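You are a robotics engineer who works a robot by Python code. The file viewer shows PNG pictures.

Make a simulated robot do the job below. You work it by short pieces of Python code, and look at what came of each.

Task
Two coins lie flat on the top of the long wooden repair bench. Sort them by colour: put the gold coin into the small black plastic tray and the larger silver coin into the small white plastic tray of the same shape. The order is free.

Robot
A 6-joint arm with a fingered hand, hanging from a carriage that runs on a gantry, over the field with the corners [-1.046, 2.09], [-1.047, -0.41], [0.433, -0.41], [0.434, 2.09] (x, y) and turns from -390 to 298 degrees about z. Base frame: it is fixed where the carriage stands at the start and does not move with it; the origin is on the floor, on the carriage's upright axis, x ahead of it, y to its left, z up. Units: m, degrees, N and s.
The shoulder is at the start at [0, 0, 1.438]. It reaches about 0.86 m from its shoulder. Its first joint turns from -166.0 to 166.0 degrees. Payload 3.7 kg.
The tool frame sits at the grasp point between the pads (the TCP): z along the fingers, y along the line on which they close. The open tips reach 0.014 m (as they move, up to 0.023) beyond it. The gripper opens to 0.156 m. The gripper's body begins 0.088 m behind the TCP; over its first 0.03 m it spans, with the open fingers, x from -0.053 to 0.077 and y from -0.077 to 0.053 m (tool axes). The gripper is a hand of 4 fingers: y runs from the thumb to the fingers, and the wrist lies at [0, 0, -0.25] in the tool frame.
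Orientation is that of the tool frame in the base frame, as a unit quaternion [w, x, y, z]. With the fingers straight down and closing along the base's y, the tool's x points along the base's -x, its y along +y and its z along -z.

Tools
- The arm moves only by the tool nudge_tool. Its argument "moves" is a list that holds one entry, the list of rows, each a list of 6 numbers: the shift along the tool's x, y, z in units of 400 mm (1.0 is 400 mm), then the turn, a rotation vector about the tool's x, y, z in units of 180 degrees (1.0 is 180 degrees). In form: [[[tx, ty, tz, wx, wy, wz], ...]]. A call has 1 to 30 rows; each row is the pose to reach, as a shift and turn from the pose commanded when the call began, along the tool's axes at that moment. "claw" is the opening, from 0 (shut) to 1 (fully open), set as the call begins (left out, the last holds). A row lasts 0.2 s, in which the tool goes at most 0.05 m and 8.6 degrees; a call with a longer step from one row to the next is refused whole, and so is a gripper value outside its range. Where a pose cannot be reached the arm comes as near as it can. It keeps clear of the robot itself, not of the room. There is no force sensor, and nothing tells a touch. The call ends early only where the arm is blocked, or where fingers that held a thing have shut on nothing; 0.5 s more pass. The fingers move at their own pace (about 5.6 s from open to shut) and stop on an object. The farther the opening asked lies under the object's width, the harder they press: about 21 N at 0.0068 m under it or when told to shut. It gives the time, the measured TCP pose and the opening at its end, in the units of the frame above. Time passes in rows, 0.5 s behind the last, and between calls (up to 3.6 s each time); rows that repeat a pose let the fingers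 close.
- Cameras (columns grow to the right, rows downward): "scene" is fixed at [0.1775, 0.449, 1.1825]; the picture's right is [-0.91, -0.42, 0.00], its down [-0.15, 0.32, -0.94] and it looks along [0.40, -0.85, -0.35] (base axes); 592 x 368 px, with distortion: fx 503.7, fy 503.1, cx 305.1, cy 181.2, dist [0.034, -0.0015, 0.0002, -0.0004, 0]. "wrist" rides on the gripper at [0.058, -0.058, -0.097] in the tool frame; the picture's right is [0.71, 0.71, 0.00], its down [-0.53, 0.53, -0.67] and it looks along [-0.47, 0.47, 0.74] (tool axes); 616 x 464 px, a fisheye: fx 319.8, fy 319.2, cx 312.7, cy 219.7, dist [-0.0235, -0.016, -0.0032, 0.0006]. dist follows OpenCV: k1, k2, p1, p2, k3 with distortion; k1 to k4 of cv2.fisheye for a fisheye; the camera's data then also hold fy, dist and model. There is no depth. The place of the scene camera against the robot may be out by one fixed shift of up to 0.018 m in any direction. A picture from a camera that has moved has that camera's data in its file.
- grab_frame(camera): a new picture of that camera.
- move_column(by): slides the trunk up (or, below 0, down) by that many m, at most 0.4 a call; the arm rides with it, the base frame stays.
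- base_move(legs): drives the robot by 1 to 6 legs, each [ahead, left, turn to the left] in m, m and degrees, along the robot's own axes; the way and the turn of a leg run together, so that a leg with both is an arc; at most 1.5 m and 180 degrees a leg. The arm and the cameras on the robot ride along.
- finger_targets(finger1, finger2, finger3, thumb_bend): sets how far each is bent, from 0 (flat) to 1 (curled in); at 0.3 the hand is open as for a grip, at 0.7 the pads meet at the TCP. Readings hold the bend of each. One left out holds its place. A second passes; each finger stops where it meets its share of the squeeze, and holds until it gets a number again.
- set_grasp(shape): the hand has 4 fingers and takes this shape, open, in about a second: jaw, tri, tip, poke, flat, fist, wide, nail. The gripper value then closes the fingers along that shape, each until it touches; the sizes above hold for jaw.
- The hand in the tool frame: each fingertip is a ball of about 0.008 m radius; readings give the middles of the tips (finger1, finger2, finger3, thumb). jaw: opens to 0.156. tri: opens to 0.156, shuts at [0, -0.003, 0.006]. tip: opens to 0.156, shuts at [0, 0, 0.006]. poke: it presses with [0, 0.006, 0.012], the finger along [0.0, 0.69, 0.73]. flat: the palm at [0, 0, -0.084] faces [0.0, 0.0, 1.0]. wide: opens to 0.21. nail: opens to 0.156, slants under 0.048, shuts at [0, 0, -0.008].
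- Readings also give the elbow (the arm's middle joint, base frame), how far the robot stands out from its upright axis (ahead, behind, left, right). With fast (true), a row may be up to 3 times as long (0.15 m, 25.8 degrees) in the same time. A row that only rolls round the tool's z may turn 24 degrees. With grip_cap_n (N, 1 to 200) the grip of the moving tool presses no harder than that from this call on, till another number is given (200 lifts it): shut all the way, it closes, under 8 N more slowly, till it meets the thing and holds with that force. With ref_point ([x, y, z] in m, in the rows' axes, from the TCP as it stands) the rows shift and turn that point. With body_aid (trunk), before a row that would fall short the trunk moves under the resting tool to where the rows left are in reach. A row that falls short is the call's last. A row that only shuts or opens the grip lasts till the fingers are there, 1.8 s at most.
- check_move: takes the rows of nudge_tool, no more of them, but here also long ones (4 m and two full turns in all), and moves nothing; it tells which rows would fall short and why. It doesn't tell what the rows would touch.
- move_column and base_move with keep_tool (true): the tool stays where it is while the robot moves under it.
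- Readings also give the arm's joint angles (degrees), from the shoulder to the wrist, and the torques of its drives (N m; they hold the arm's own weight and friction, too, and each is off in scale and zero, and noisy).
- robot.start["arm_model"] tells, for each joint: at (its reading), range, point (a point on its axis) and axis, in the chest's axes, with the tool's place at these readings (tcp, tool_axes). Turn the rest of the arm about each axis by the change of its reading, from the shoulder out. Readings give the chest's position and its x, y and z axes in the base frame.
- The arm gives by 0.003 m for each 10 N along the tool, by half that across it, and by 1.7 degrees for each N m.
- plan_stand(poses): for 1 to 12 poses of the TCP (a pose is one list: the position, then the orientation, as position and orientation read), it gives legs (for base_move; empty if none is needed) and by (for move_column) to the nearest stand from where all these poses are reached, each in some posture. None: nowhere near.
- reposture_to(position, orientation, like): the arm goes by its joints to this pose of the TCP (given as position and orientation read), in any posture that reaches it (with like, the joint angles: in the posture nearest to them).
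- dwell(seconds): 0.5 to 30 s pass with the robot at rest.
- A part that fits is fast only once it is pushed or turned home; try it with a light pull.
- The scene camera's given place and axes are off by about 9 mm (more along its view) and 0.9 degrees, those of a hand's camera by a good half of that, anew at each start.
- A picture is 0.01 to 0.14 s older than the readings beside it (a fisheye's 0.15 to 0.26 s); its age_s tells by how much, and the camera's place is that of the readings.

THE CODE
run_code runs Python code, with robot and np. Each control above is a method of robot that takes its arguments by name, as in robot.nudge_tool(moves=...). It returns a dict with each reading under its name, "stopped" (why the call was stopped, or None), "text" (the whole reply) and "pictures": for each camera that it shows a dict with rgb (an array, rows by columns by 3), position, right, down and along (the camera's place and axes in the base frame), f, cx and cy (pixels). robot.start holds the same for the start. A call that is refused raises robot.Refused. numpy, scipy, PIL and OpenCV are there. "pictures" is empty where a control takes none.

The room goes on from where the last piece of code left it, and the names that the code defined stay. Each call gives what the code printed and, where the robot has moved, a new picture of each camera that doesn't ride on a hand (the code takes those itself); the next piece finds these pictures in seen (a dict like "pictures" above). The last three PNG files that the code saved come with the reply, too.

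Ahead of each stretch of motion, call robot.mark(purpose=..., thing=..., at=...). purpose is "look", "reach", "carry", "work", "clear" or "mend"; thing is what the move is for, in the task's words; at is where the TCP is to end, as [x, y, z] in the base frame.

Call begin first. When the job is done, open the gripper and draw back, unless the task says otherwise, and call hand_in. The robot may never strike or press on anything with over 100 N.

Request:
begin()

```text
The code runs in /workdir/runs/start0.
t: 0.0
position: [0.2664, -0.3497, 0.9765]
orientation: [0.001, 0.0, 1.0, 0.0]
width: 0.1558
shape: jaw
bend: [0.3, 0.3, 0.3, 0.3]
fingertips: [[0.0862, -0.0003, 0.0056], [0.0, 0.0857, 0.0061], [-0.0854, 0.0, 0.0068], [0.0007, -0.0861, 0.0061]]
joint angles: [52.8, 26.4, 0.0, 87.8, 0.0, -114.2, -142.8]
joint torques: [1.82, 13.29, 0.36, 5.24, 0.3, 0.04, -0.22]
elbow: [0.1094, -0.1448, 1.1525]
trunk travel left (down, up): [-0.585, 0.094]
robot x, y, heading: [-0.0003, -0.0, 0.0]
stands out: [0.36, 0.094, 0.094, 0.445]
chest position: [-0.0006, 0.0, 1.4377]
chest axes: [[1.0, 0.0, 0.0], [0.0, 1.0, 0.0], [0.0, 0.0, 1.0]]
at 0 s; pictures: scene
```

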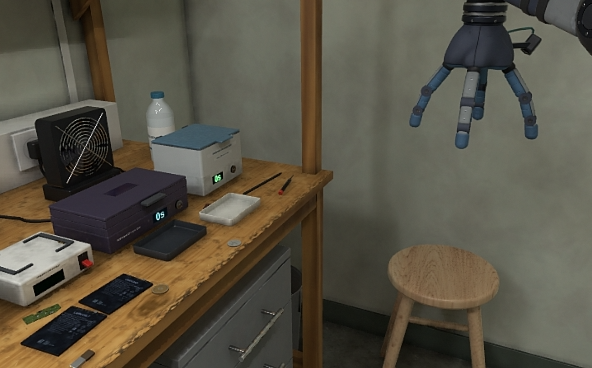

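```python
import numpy as np, cv2
from PIL import Image
s=robot.start
for k,v in s.items():
    if k not in('pictures',): print(k, ':', v)
for c,p in s['pictures'].items():
    print(c,{k:v for k,v in p.items() if k!='rgb'})
r=robot.grab_frame(camera='wrist')
print(r['text'])
p=r['pictures']['wrist']; print({k:v for k,v in p.items() if k!='rgb'})
Image.fromarray(p['rgb']).save('w0.png')
sc=s['pictures']['scene']['rgb']
Image.fromarray(sc[150:368,0:340]).resize((1360,872),Image.LANCZOS).save('s0.png')
W0=p
```

```text
stopped : None
text : t: 0.0
position: [0.2664, -0.3497, 0.9765]
orientation: [0.001, 0.0, 1.0, 0.0]
width: 0.1558
shape: jaw
bend: [0.3, 0.3, 0.3, 0.3]
fingertips: [[0.0862, -0.0003, 0.0056], [0.0, 0.0857, 0.0061], [-0.0854, 0.0, 0.0068], [0.0007, -0.0861, 0.0061]]
joint angles: [52.8, 26.4, 0.0, 87.8, 0.0, -114.2, -142.8]
joint torques: [1.82, 13.29, 0.36, 5.24, 0.3, 0.04, -0.22]
elbow: [0.1094, -0.1448, 1.1525]
trunk travel left (down, up): [-0.585, 0.094]
robot x, y, heading: [-0.0003, -0.0, 0.0]
stands out: [0.36, 0.094, 0.094, 0.445]
chest position: [-0.0006, 0.0, 1.4377]
chest axes: [[1.0, 0.0, 0.0], [0.0, 1.0, 0.0], [0.0, 0.0, 1.0]]
t : 0.0
position : [0.2664, -0.3497, 0.9765]
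orientation : [0.001, 0.0, 1.0, 0.0]
width : 0.1558
shape : jaw
bend : [0.3, 0.3, 0.3, 0.3]
fingertips : [[0.0862, -0.0003, 0.0056], [0.0, 0.0857, 0.0061], [-0.0854, 0.0, 0.0068], [0.0007, -0.0861, 0.0061]]
joint angles : [52.8, 26.4, 0.0, 87.8, 0.0, -114.2, -142.8]
joint torques : [1.82, 13.29, 0.36, 5.24, 0.3, 0.04, -0.22]
elbow : [0.1094, -0.1448, 1.1525]
trunk travel left (down, up) : [-0.585, 0.094]
robot x, y, heading : [-0.0003, -0.0, 0.0]
stands out : [0.36, 0.094, 0.094, 0.445]
chest position : [-0.0006, 0.0, 1.4377]
chest axes : [[1.0, 0.0, 0.0], [0.0, 1.0, 0.0], [0.0, 0.0, 1.0]]
arm_model : {'at': [52.79, 26.4, 0.0, 87.78, 0.0, -114.18, -142.8], 'range': [[-164.0, 164.0], [-66.0, 124.0], [0.0, 0.0], [2.0, 147.0], [-84.0, 84.0], [-115.0, 115.0], [-172.0, 172.0]], 'point': [[0.0, 0.0, 0.0984], [0.0, 0.0, 0.0], [0.0274, -0.0361, -0.0912], [0.1103, -0.1452, -0.2884], [0.2251, -0.2965, -0.2416], [0.2655, -0.3497, -0.2116], [0.2655, -0.3497, -0.2816]], 'axis': [[0.0, 0.0, -1.0], [-0.7964, -0.6047, 0.0], [0.0, 0.0, 0.0], [-0.7964, -0.6047, 0.0], [0.2477, -0.3262, -0.9123], [-0.7965, -0.6047, 0.0], [0.0, 0.0, -1.0]], 'slides': [False, False, False, False, False, False, False], 'tcp': [0.2655, -0.3497, -0.462], 'tool_axes': [[-1.0, -0.0001, 0.0], [-0.0001, 1.0, 0.0], [0.0, 0.0, -1.0]]}
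scene {'position': array([0.1775, 0.449 , 1.1825]), 'right': array([-0.9059, -0.4234,  0.    ]), 'down': array([-0.1481,  0.3169, -0.9368]), 'along': array([ 0.3967, -0.8487, -0.3498]), 'f': 503.7, 'cx': 305.1, 'cy': 181.2, 'fy': 503.1, 'dist': array([ 0.034 , -0.0015,  0.0002, -0.0004,  0.    ]), 'model': 'radial', 'age_s': 0.126}
wrist {'position': array([ 0.2085, -0.4081,  1.0737]), 'right': array([-0.7079,  0.7063, -0.0013]), 'down': array([0.5246, 0.5271, 0.6685]), 'along': array([ 0.4729,  0.4726, -0.7436]), 'f': 319.8, 'cx': 312.7, 'cy': 219.7, 'fy': 319.2, 'dist': array([-0.0235, -0.016 , -0.0032,  0.0006]), 'model': 'fisheye', 'age_s': 0.202}
taken
{'position': array([ 0.2085, -0.4081,  1.0737]), 'right': array([-0.7079,  0.7063, -0.0013]), 'down': array([0.5246, 0.5271, 0.6685]), 'along': array([ 0.4729,  0.4726, -0.7436]), 'f': 319.8, 'cx': 312.7, 'cy': 219.7, 'fy': 319.2, 'dist': array([-0.0235, -0.016 , -0.0032,  0.0006]), 'model': 'fisheye', 'age_s': 0.202}
at 0 s; pictures: w0.png, s0.png
```

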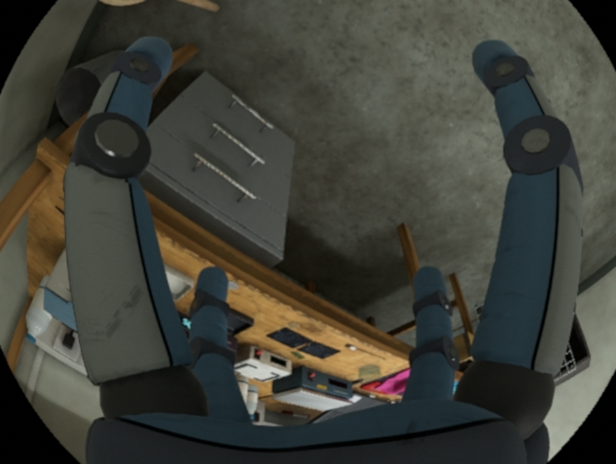

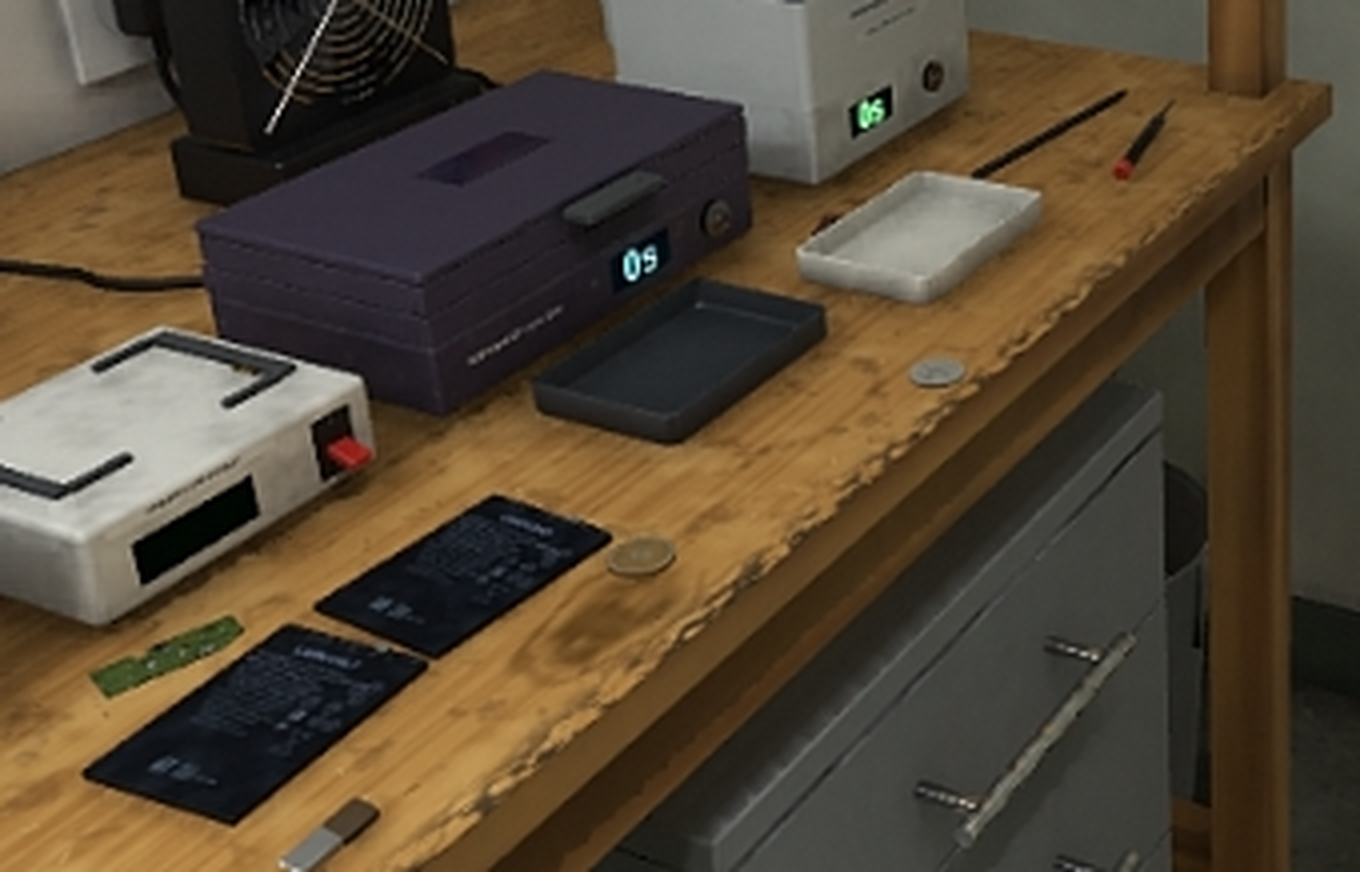

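```python
S0=s['pictures']['scene']
def ray(p,u,v):
    K=np.array([[p['f'],0,p['cx']],[0,p['fy'],p['cy']],[0,0,1.]])
    pt=np.array([[[u,v]]],float)
    if p['model']=='fisheye': n=cv2.fisheye.undistortPoints(pt,K,np.array(p['dist'],float))[0,0]
    else: n=cv2.undistortPoints(pt,K,np.array(p['dist'],float))[0,0]
    d=n[0]*np.array(p['right'])+n[1]*np.array(p['down'])+np.array(p['along'])
    return np.array(p['position'],float),d/np.linalg.norm(d)
def onz(p,u,v,z):
    o,d=ray(p,u,v); return o+d*(z-o[2])/d[2]
def proj(p,X):
    K=np.array([[p['f'],0,p['cx']],[0,p['fy'],p['cy']],[0,0,1.]])
    X=np.atleast_2d(np.array(X,float))-np.array(p['position'])
    c=np.stack([X@p['right'],X@p['down'],X@p['along']],1)
    if p['model']=='fisheye':
        r=np.hypot(c[:,0],c[:,1]); th=np.arctan2(r,c[:,2]); k=p['dist']
        td=th*(1+k[0]*th**2+k[1]*th**4+k[2]*th**6+k[3]*th**8)
        return np.stack([p['cx']+p['f']*td*c[:,0]/r,p['cy']+p['fy']*td*c[:,1]/r],1)
    return cv2.projectPoints(c,np.zeros(3),np.zeros(3),K,np.array(p['dist'],float))[0][:,0]
def tri(obs):
    A=np.zeros((3,3));b=np.zeros(3);rs=[]
    for p,u,v in obs:
        o,d=ray(p,u,v);M=np.eye(3)-np.outer(d,d);A+=M;b+=M@o;rs.append((M,o))
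    X=np.linalg.solve(A,b)
    return X,[np.linalg.norm(M@(X-o)) for M,o in rs]
def crop(p,x0,y0,x1,y1,k,name):
    im=Image.fromarray(p['rgb'][y0:y1,x0:x1]).resize(((x1-x0)*k,(y1-y0)*k),Image.BICUBIC); im.save(name)
crop(W0,140,240,400,420,5,'w0c.png')
crop(S0,110,180,280,310,8,'s0c.png')
```

```text
at 0 s; pictures: w0c.png, s0c.png
```

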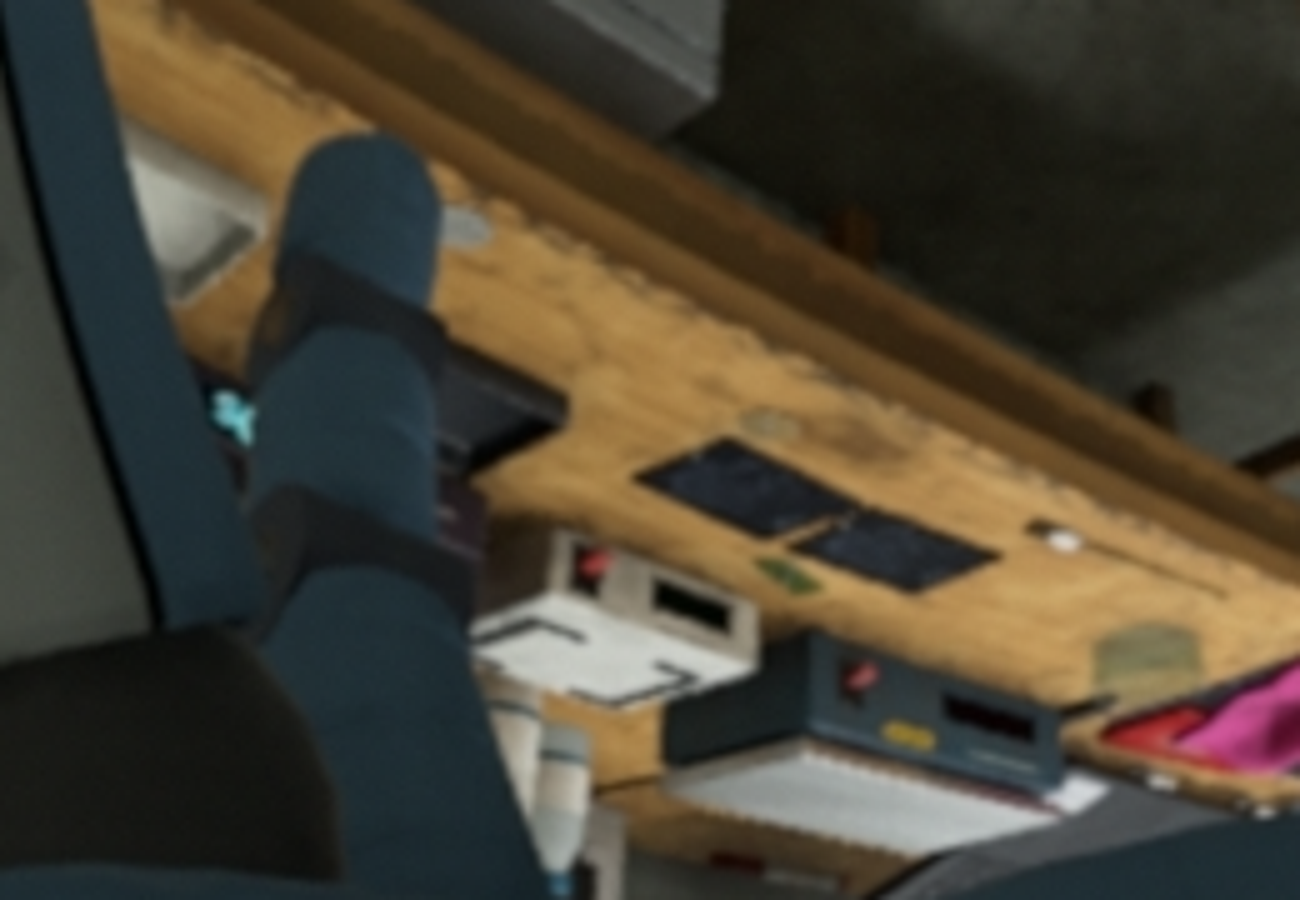

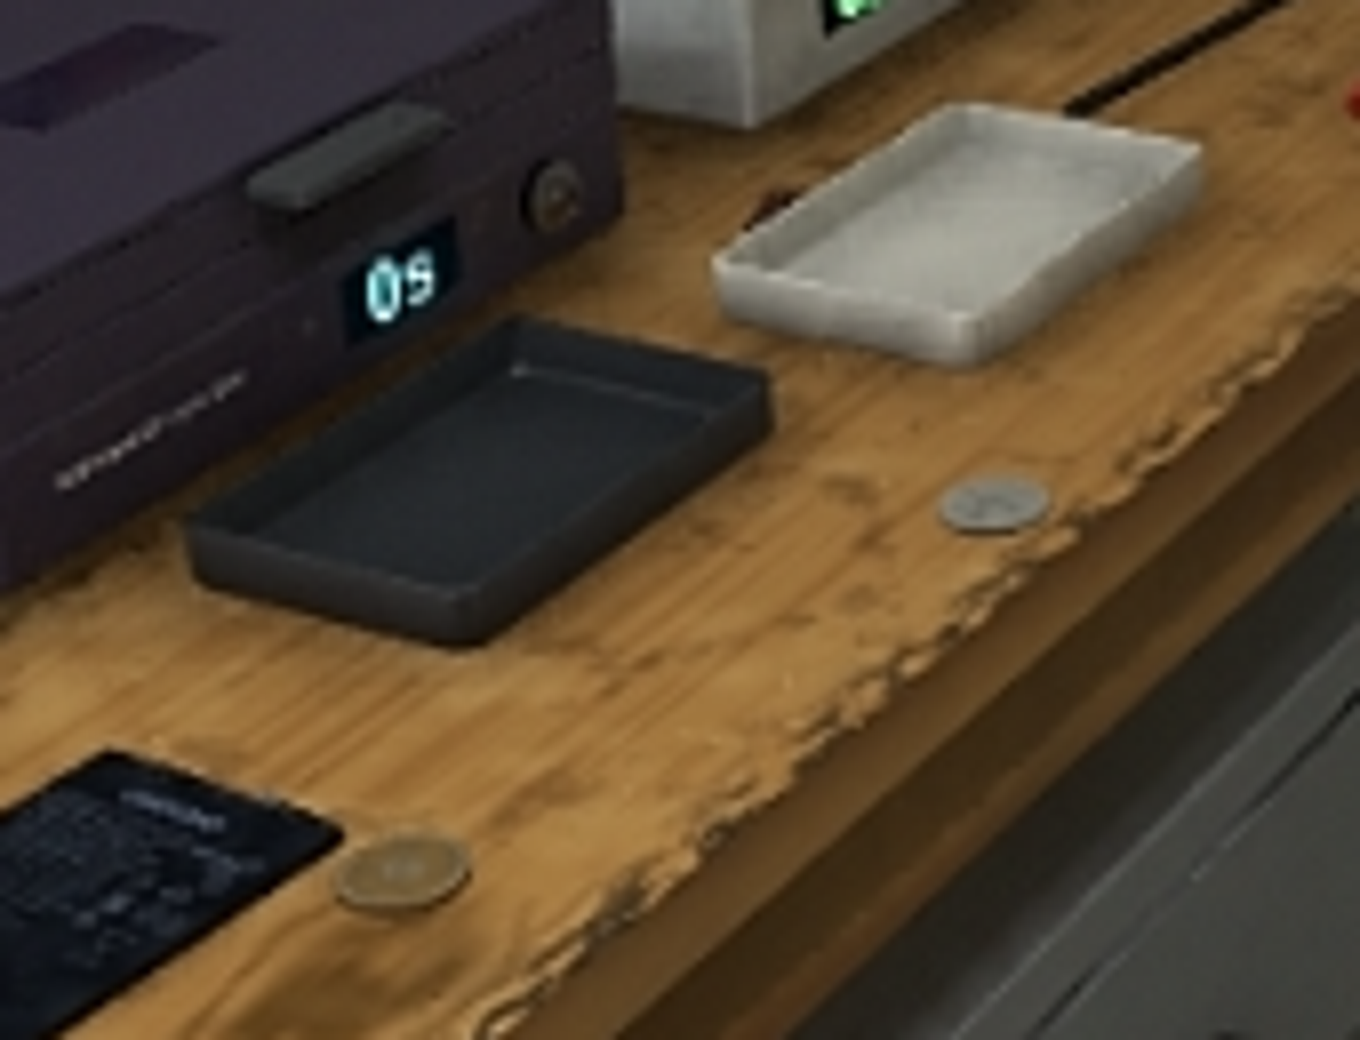

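```python
def wc(x,y): return (140+(x+.5)/5-.5,240+(y+.5)/5-.5)
def sc8(x,y): return (110+(x+.5)/8-.5,180+(y+.5)/8-.5)
def sc4(x,y): return ((x+.5)/4-.5,150+(y+.5)/4-.5)
pairs={'gold':(sc8(402,871),wc(770,424)),'silver':(sc8(994,503),wc(460,226)),
'bat1a':(sc4(612,537),wc(727,436)),'bat1b':(sc4(496,494),wc(634,478)),'bat1c':(sc4(314,607),wc(768,540)),
'bat2a':(sc4(234,825),wc(1002,556)),'bat2b':(sc4(82,774),wc(917,593)),'red':(sc4(349,452),wc(594,562)),'pcb':(sc4(168,657),wc(788,575)),'blk':(sc8(465,648),wc(568,398))}
for k,(a,b) in pairs.items():
    X,e=tri([(S0,*a),(W0,*b)]);print(k,X.round(4),np.round(e,4))
```

```text
gold [ 0.6357 -0.0399  0.7687] [0.0089 0.0089]
silver [ 0.6121 -0.2034  0.7713] [0.01 0.01]
bat1a [ 0.6545 -0.0456  0.7689] [0.0082 0.0082]
bat1b [ 0.7123 -0.0477  0.7706] [0.0091 0.0091]
bat1c [0.7175 0.0338 0.7692] [0.0084 0.0084]
bat2a [0.6534 0.1223 0.7675] [0.0061 0.0061]
bat2b [0.7121 0.1266 0.7685] [0.0075 0.0075]
red [ 0.764  -0.0274  0.7881] [0.0081 0.0081]
pcb [0.7443 0.0714 0.766 ] [0.0074 0.0074]
blk [ 0.6776 -0.1081  0.77  ] [0.0088 0.0088]
at 0 s; pictures: none, as the robot has not moved
```

```python
Z=0.768
for n,pts,z in [('blk',[(187,525),(520,312),(773,375),(465,595)],Z+.014),('wht',[(712,262),(950,102),(1205,145),(965,315)],Z+.014),('gold',[(331,880),(472,865)],Z),('silver',[(940,505),(1050,500)],Z),('edge',[(490,1035),(1075,535),(1350,295)],Z),('purple',[(0,590),(625,215)],Z)]:
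    P=np.array([onz(S0,*sc8(*q),z) for q in pts]);print(n,P.round(3),P.mean(0).round(3),np.linalg.norm(P-np.roll(P,1,0),axis=1).round(4))
print('post',onz(S0,*sc4(1262,98),Z))
for z in [.78,.8,.82,.84,.86]: print(z,onz(S0,*sc4(425,285),z))
print(onz(S0,*sc4(443,415),Z))
Image.fromarray(S0['rgb']).resize((1480,920),Image.LANCZOS).save('s0.png')
Image.fromarray(W0['rgb']).resize((1232,928),Image.LANCZOS).save('w0.png')
```

```text
blk [[ 0.764 -0.119  0.782]
 [ 0.77  -0.235  0.782]
 [ 0.695 -0.232  0.782]
 [ 0.691 -0.119  0.782]] [ 0.73  -0.176  0.782] [0.0731 0.1158 0.0745 0.1122]
wht [[ 0.746 -0.278  0.782]
 [ 0.752 -0.391  0.782]
 [ 0.675 -0.394  0.782]
 [ 0.674 -0.278  0.782]] [ 0.712 -0.335  0.782] [0.0727 0.1135 0.0771 0.116 ]
gold [[ 0.66  -0.042  0.768]
 [ 0.64  -0.057  0.768]] [ 0.65  -0.049  0.768] [0.0253 0.0253]
silver [[ 0.641 -0.216  0.768]
 [ 0.62  -0.228  0.768]] [ 0.63  -0.222  0.768] [0.0241 0.0241]
edge [[ 0.601 -0.015  0.768]
 [ 0.606 -0.216  0.768]
 [ 0.611 -0.353  0.768]] [ 0.606 -0.195  0.768] [0.3386 0.2016 0.1369]
purple [[ 0.799 -0.1    0.768]
 [ 0.804 -0.318  0.768]] [ 0.802 -0.209  0.768] [0.2183 0.2183]
post [ 0.64633496 -0.61190002  0.768     ]
0.78 [ 0.88248568 -0.17619728  0.78      ]
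0.8 [ 0.84745533 -0.14513158  0.8       ]
0.82 [ 0.81242499 -0.11406588  0.82      ]
0.84 [ 0.77739465 -0.08300017  0.84      ]
0.86 [ 0.7423643  -0.05193447  0.86      ]
[ 0.7980508  -0.10055604  0.768     ]
at 0 s; pictures: s0.png, w0.png
```

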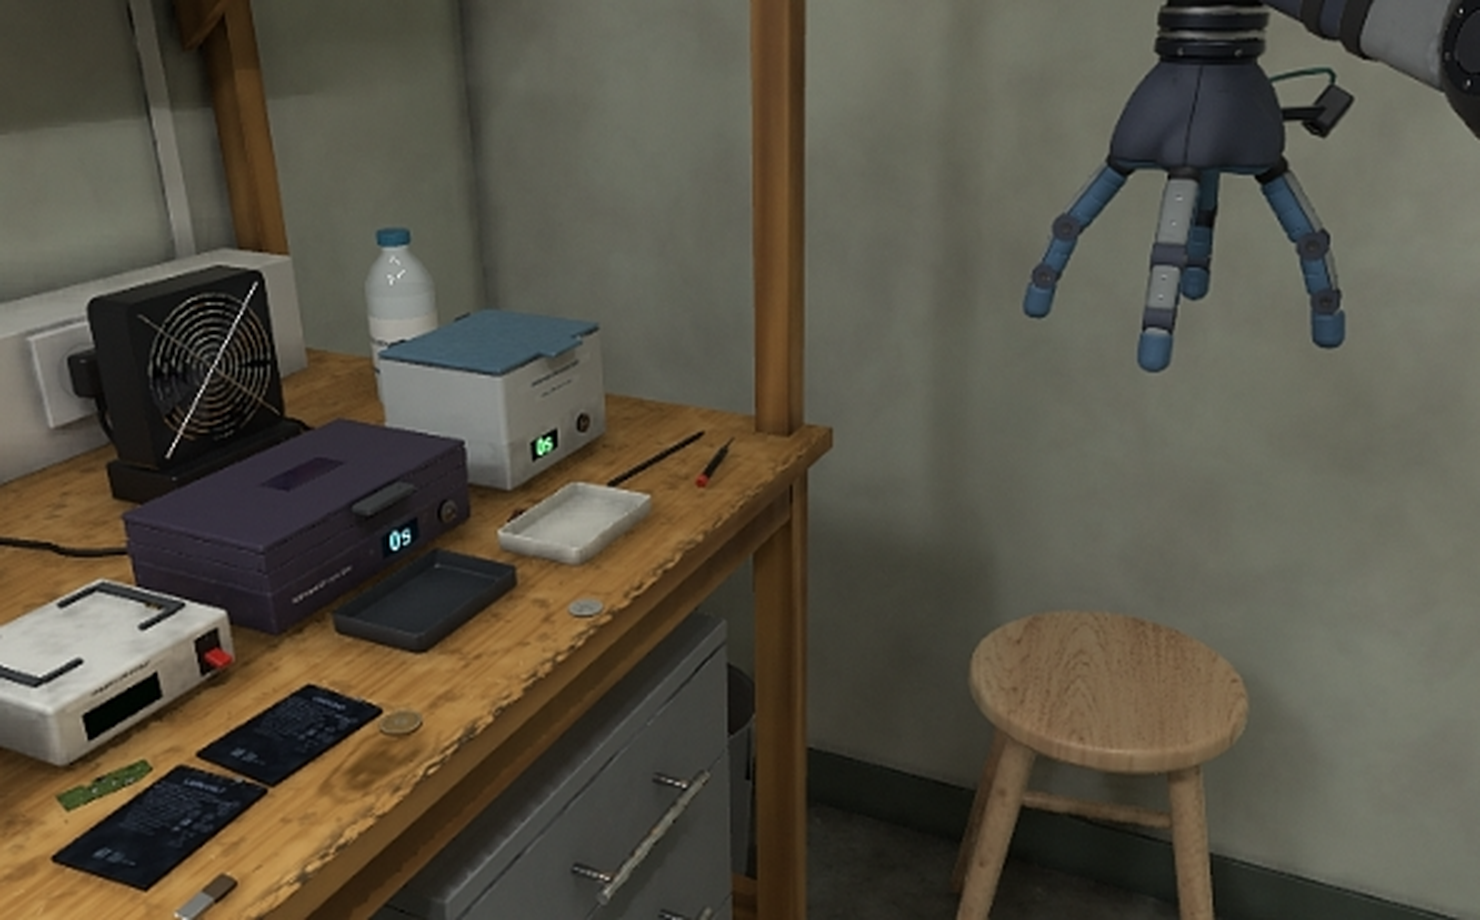

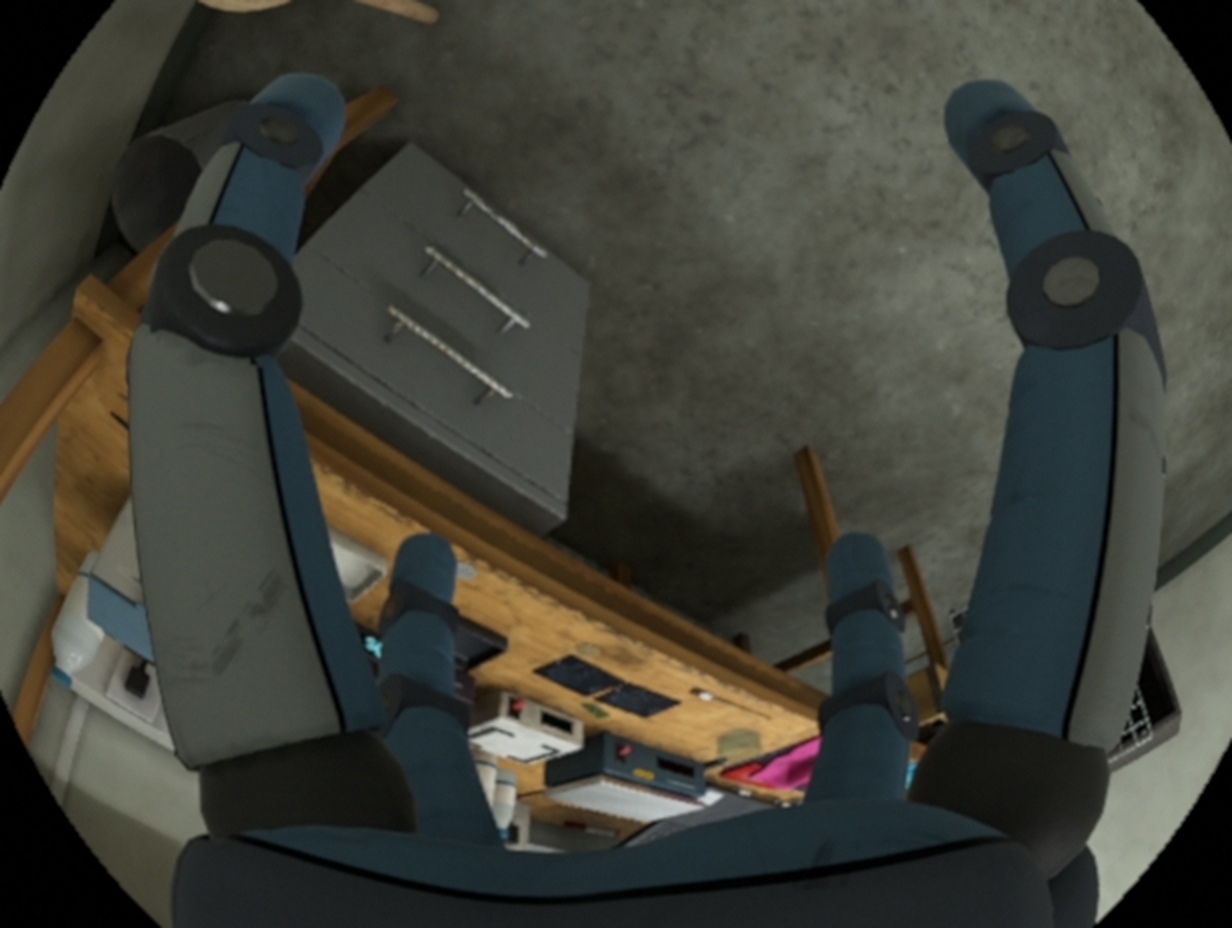

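```python
robot.mark(purpose='reach',thing='gold coin',at=[0.64,-0.045,0.772])
LOG=[]
def snap(name,k=2):
    r=robot.grab_frame(camera='wrist');p=r['pictures']['wrist']
    Image.fromarray(p['rgb']).resize((616*k,464*k),Image.BICUBIC).save(name+'.png')
    return p
R1=robot.set_grasp(shape='nail');print(R1['text'])
W1=snap('w1')
```

```text
t: 0.9
position: [0.2664, -0.3497, 0.9765]
orientation: [0.001, 0.0, 1.0, 0.0]
width: 0.1559
shape: nail
bend: [0.07, 0.3, 0.07, 0.21]
fingertips: [[0.1111, 0.0007, -0.0083], [0.0, 0.0857, 0.0061], [-0.1114, 0.0002, -0.0095], [0.0007, -0.0861, 0.0061]]
joint angles: [52.8, 26.4, 0.0, 87.8, 0.0, -114.2, -142.8]
joint torques: [1.57, 13.44, 0.5, 5.46, 0.31, 0.04, -0.19]
elbow: [0.1094, -0.1448, 1.1525]
trunk travel left (down, up): [-0.585, 0.094]
robot x, y, heading: [-0.0003, -0.0, 0.0]
stands out: [0.389, 0.094, 0.094, 0.445]
chest position: [-0.0006, 0.0, 1.4377]
chest axes: [[1.0, 0.0, 0.0], [0.0, 1.0, 0.0], [0.0, 0.0, 1.0]]
at 1 s; pictures: scene, w1.png
```

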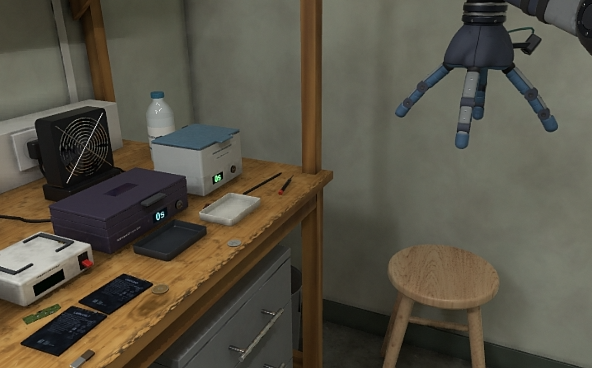

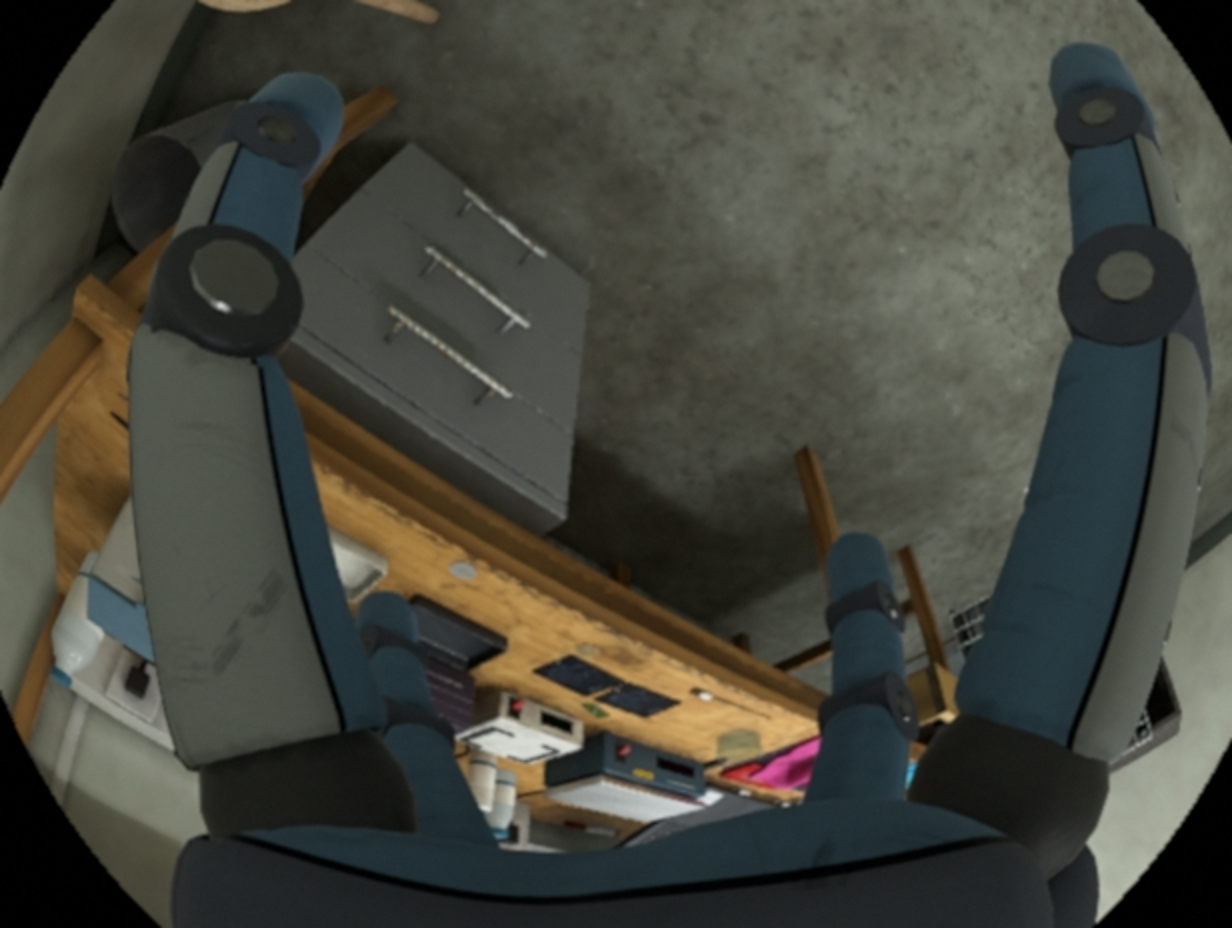

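```python
from scipy.spatial.transform import Rotation as Rot, Slerp
def Rdown(psi): return Rot.from_euler('z',psi,degrees=True)*Rot.from_matrix(np.diag([-1.,1,-1]))
def q_of(R): x,y,z,w=R.as_quat(); return [float(w),float(x),float(y),float(z)]
def R_of(q): return Rot.from_quat([q[1],q[2],q[3],q[0]])
S1=seen['scene']
poses=[[0.64,-0.045,0.768]+q_of(Rdown(-15)),[0.64,-0.045,0.88]+q_of(Rdown(-15)),[0.725,-0.18,0.77]+q_of(Rdown(-95)),[0.62,-0.21,0.768]+q_of(Rdown(-17)),[0.71,-0.335,0.765]+q_of(Rdown(-15)),[0.62,-0.25,0.92]+q_of(Rdown(-15))]
print(robot.plan_stand(poses=poses))
for P,Rr in((S0,s),(S1,R1),(W0,s),(W1,R1)):
    T=np.array(Rr['position'])+R_of(Rr['orientation']).apply(Rr['fingertips'])
    print(proj(P,T).round(1))
crop(S1,380,0,580,160,6,'s1c.png')
```

```text
{'stopped': None, 'text': 'legs: None\nby: None', 'legs': None, 'by': None, 'pictures': {}}
[[531.1 144.1]
 [461.6 152.7]
 [415.8 132.3]
 [478.4 125.6]]
[[551.4 137.1]
 [461.6 152.7]
 [400.8 120.9]
 [478.4 125.6]]
[[485.8  69.9]
 [419.5 284.9]
 [207.4 283.7]
 [142.9  68. ]]
[[552.6  50. ]
 [419.5 284.9]
 [182.2 321.5]
 [142.9  68. ]]
at 1 s; pictures: scene, s1c.png
```

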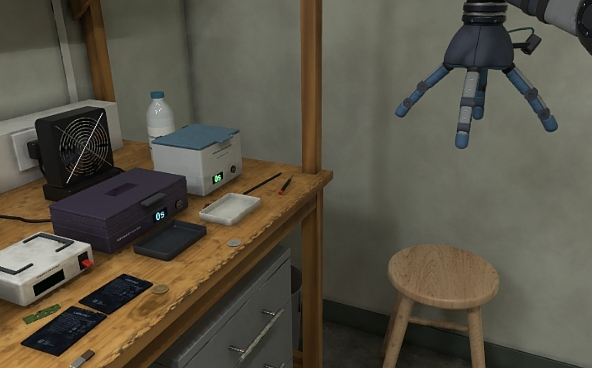

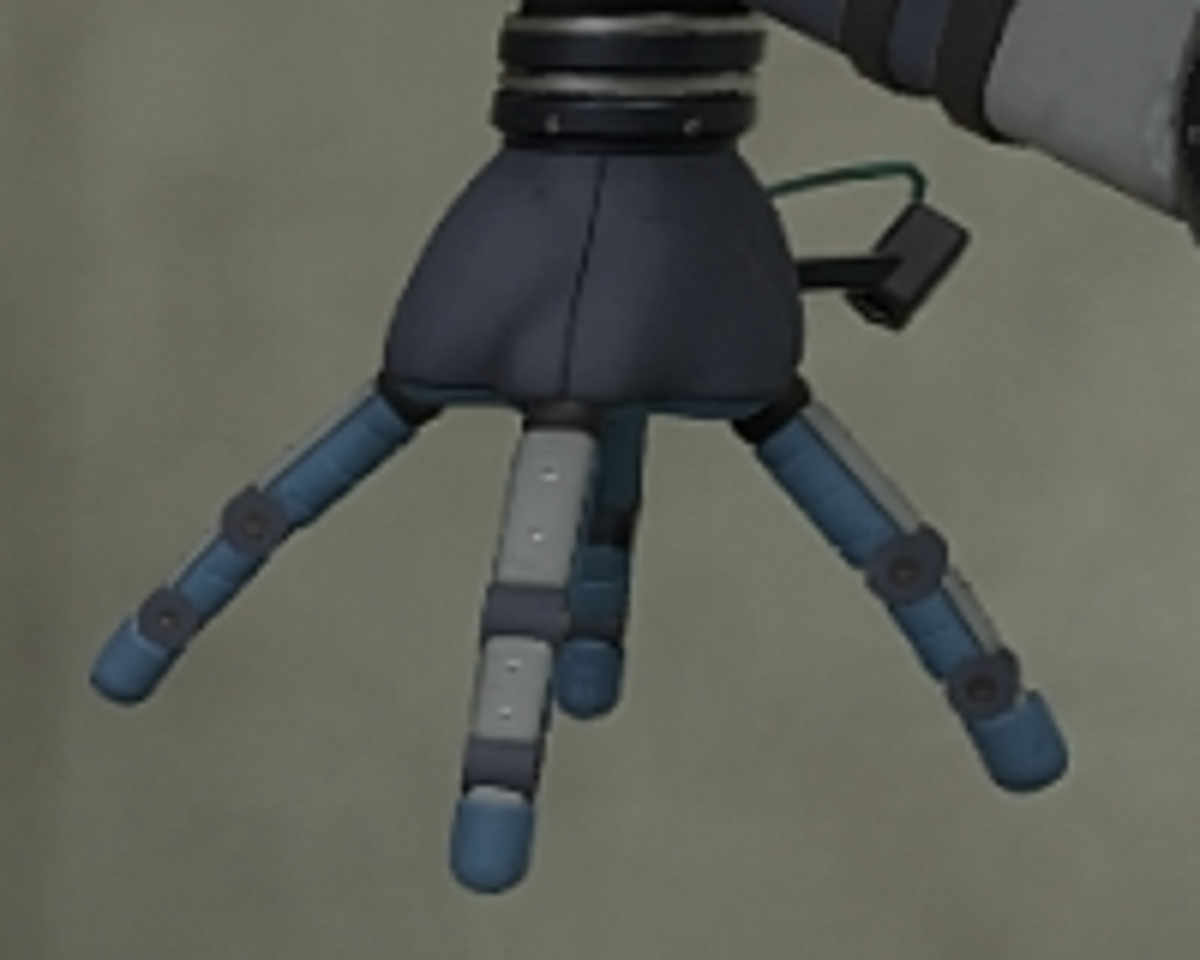

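```python
from scipy.optimize import least_squares
AM=s['arm_model']
def fk(q):
    R=Rot.identity();t=np.zeros(3)
    for i in range(7):
        ax=np.array(AM['axis'][i]);p=np.array(AM['point'][i])
        Ri=Rot.from_rotvec(ax*np.radians(q[i]-AM['at'][i]))
        ti=p-Ri.apply(p)
        t=R.apply(ti)+t;R=R*Ri
    return R.apply(AM['tcp'])+t,R*Rot.from_matrix(np.array(AM['tool_axes']).T)
def ik(P,R,chest):
    idx=[0,1,3,4,5,6]
    def f(x):
        q=np.zeros(7);q[idx]=x;p,r=fk(q);return np.r_[p+chest-P,0.2*(r*R.inv()).as_rotvec()]
    o=least_squares(f,[10,26,80,0,-106,-60]);return o.x.round(1),round(float(np.abs(o.fun).max()),4)
for ch in ([0.36,-0.05,1.438],[0.36,-0.1,1.438],[0.34,-0.15,1.438],[0.33,-0.05,1.38]):
    print(ch)
    for p in poses: print('  ',ik(np.array(p[:3])-[0,0,.015],R_of(p[3:]),np.array(ch)))
for p in poses: print(robot.plan_stand(poses=[p])['text'])
```

```text
[0.36, -0.05, 1.438]
   (array([ -1. ,  -1. ,  77.8,  -0. , -76.8, -74. ]), 0.0)
   (array([  -1. ,   -3.8,  105.2,    0. , -101.5,  -74. ]), 0.0)
   (array([ 19.6,  20.4,  48.8,  -0. , -69.3, -14.6]), 0.0)
   (array([  31.6,    3.5,   72.6,   -0. ,  -76.1, -104.6]), 0.0)
   (array([  39.2,   39.2,   13.4,   -0. ,  -49.9, -114.2]), 0.0079)
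   (array([  37.6,    5.1,  103.7,    0. , -108.8, -112.6]), 0.0)
[0.36, -0.1, 1.438]
   (array([-11.1,  -0. ,  76.8,  -0. , -76.7, -63.9]), 0.0)
   (array([ -11.1,   -2.9,  104.3,    0. , -101.4,  -63.9]), 0.0)
   (array([ 12.4,  17.1,  54.2,  -0. , -71.3,  -7.4]), 0.0)
   (array([ 22.9,  -0.6,  77.4,  -0. , -76.8, -95.9]), 0.0)
   (array([  33.9,   34.4,   21.6,   -0. ,  -56.1, -108.9]), 0.0)
   (array([  30. ,    0.5,  109.2,    0. , -109.7, -105. ]), 0.0)
[0.34, -0.15, 1.438]
   (array([-19.3,   5.8,  69.6,  -0. , -75.5, -55.7]), 0.0)
   (array([ -19.3,    2.6,   98.1,    0. , -100.7,  -55.7]), 0.0)
   (array([  4.5,  20.1,  49.4,  -0. , -69.5,   0.6]), 0.0)
   (array([ 12.1,   0.1,  76.6,  -0. , -76.7, -85.1]), 0.0)
   (array([  26.6,   29.8,   30.9,   -0. ,  -60.7, -101.6]), 0.0)
   (array([ 1.960e+01,  1.000e-01,  1.097e+02,  0.000e+00, -1.098e+02,
       -9.470e+01]), 0.0)
[0.33, -0.05, 1.38]
   (array([ -0.9,   1.6,  87.7,  -0.1, -89.3, -74. ]), 0.0)
   (array([  -0.9,    2.9,  110.4,    0. , -113.2,  -74.1]), 0.0)
   (array([ 18.2,  21.6,  60.3,  -0. , -81.9, -13.2]), 0.0)
   (array([ 2.890e+01,  5.300e+00,  8.320e+01, -1.000e-01, -8.850e+01,
       -1.018e+02]), 0.0)
   (array([  36.9,   42.4,   20.5,   -0. ,  -62.8, -111.9]), 0.0)
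   (array([  34.6,   11.8,  107.7,   -0. , -119.5, -109.6]), 0.0)
legs: [[0.225, 0.0, 0.0]]
by: -0.2
legs: [[0.3, 0.0, 0.0]]
by: 0.0
legs: [[0.3, -0.075, 0.0]]
by: -0.2
legs: [[0.225, -0.075, 0.0]]
by: -0.2
legs: [[0.3, -0.225, 0.0]]
by: -0.2
legs: [[0.225, -0.15, 0.0]]
by: 0.0
at 1 s; pictures: scene
```

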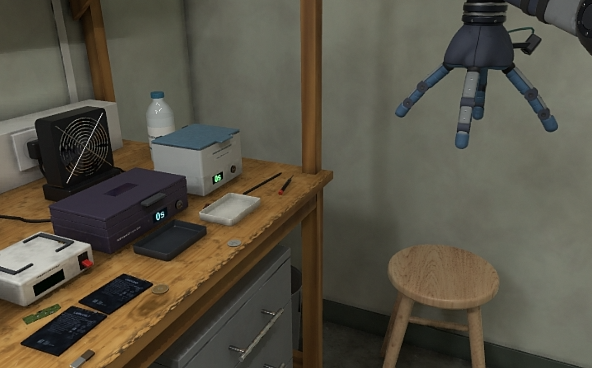

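```python
robot.mark(purpose='reach',thing='gold coin',at=[0.63,-0.04,0.76])
R2=robot.base_move(legs=[[0.36,-0.05,0]]);print(R2['text'])
W2=snap('w2')
```

```text
t: 4.4
position: [0.586, -0.3911, 0.9766]
orientation: [0.0, -0.002, 1.0, 0.0]
width: 0.1558
shape: nail
bend: [0.0, 0.3, 0.0, 0.3]
fingertips: [[0.1151, -0.0003, -0.0108], [0.0, 0.0857, 0.0061], [-0.1148, 0.0007, -0.0114], [0.0007, -0.0861, 0.0061]]
joint angles: [52.6, 26.6, 0.0, 87.7, 0.0, -114.3, -142.6]
joint torques: [1.56, 13.35, -0.24, 5.31, 0.36, -0.02, -0.23]
elbow: [0.4268, -0.1882, 1.1512]
trunk travel left (down, up): [-0.585, 0.094]
robot x, y, heading: [0.3177, -0.0431, 0.3]
stands out: [0.393, 0.094, 0.094, 0.444]
chest position: [0.3159, -0.0434, 1.4382]
chest axes: [[1.0, 0.0057, 0.0], [-0.0057, 1.0, 0.0], [0.0, 0.0, 1.0]]
stopped in leg 1: the robot was blocked; the commanded pose is now the measured one
at 4 s; pictures: scene, w2.png
```

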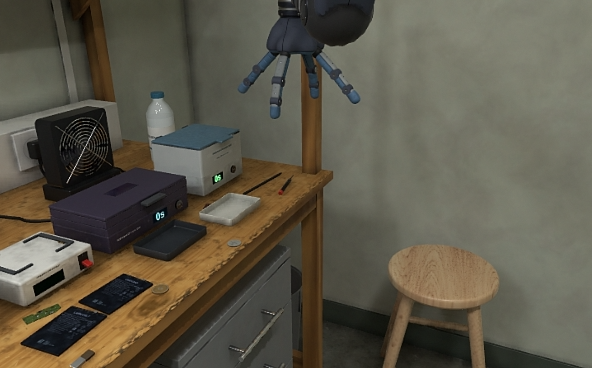

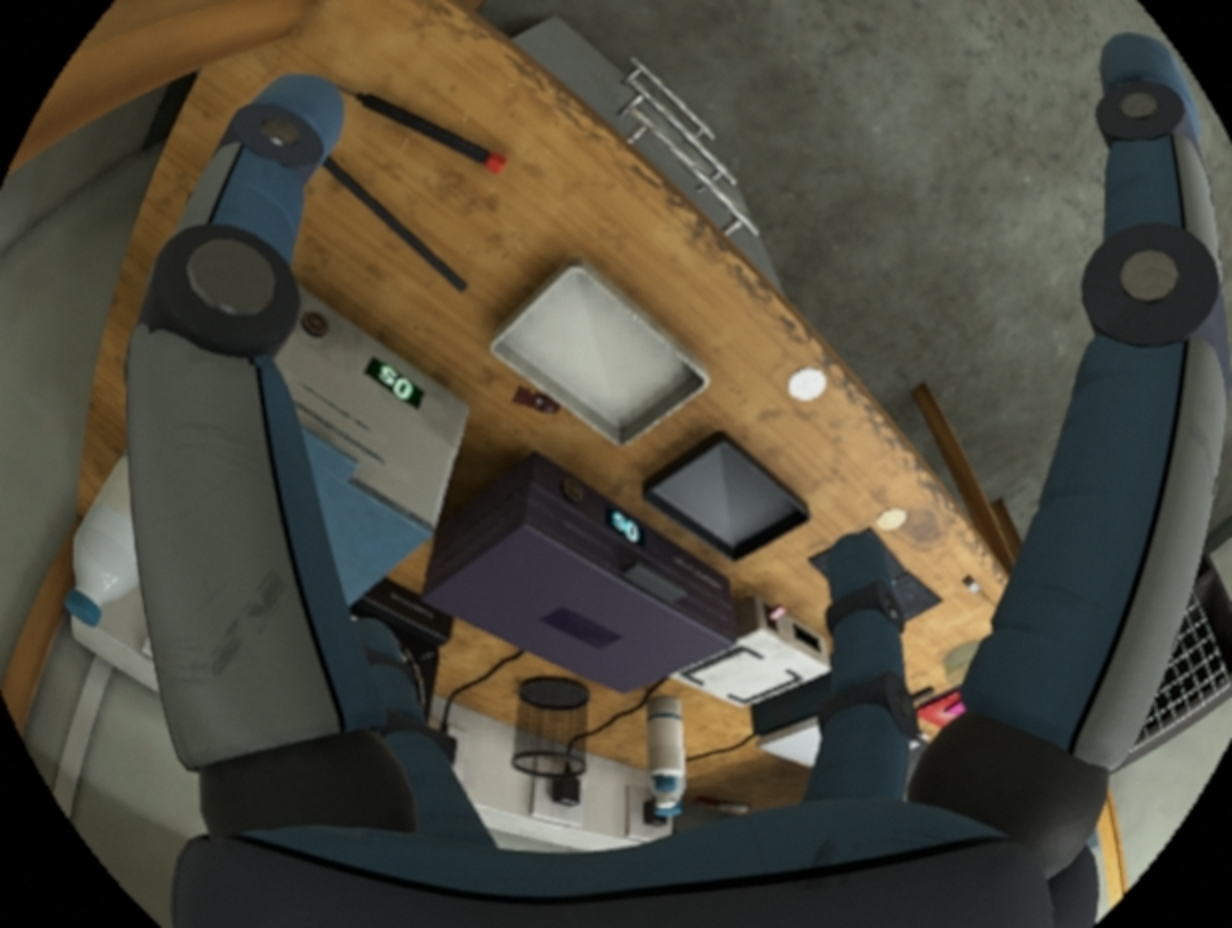

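```python
S2=seen['scene']
d=np.abs(cv2.GaussianBlur(S2['rgb'].astype(float),(0,0),1)-cv2.GaussianBlur(S0['rgb'].astype(float),(0,0),1)).mean(2)
Image.fromarray(np.clip(d*10,0,255).astype(np.uint8)).resize((1184,736)).save('diff.png')
crop(W2,220,110,480,330,5,'w2c.png')
crop(W1,140,240,400,420,5,'w1c.png')
print({k:v for k,v in W2.items() if k!='rgb'})
```

```text
{'position': array([ 0.5276, -0.4483,  1.0743]), 'right': array([-7.106e-01,  7.036e-01, -1.000e-04]), 'down': array([0.523 , 0.5284, 0.6687]), 'along': array([ 0.4705,  0.4752, -0.7434]), 'f': 319.8, 'cx': 312.7, 'cy': 219.7, 'fy': 319.2, 'dist': array([-0.0235, -0.016 , -0.0032,  0.0006]), 'model': 'fisheye', 'age_s': 0.201}
at 4 s; pictures: diff.png, w2c.png, w1c.png
```

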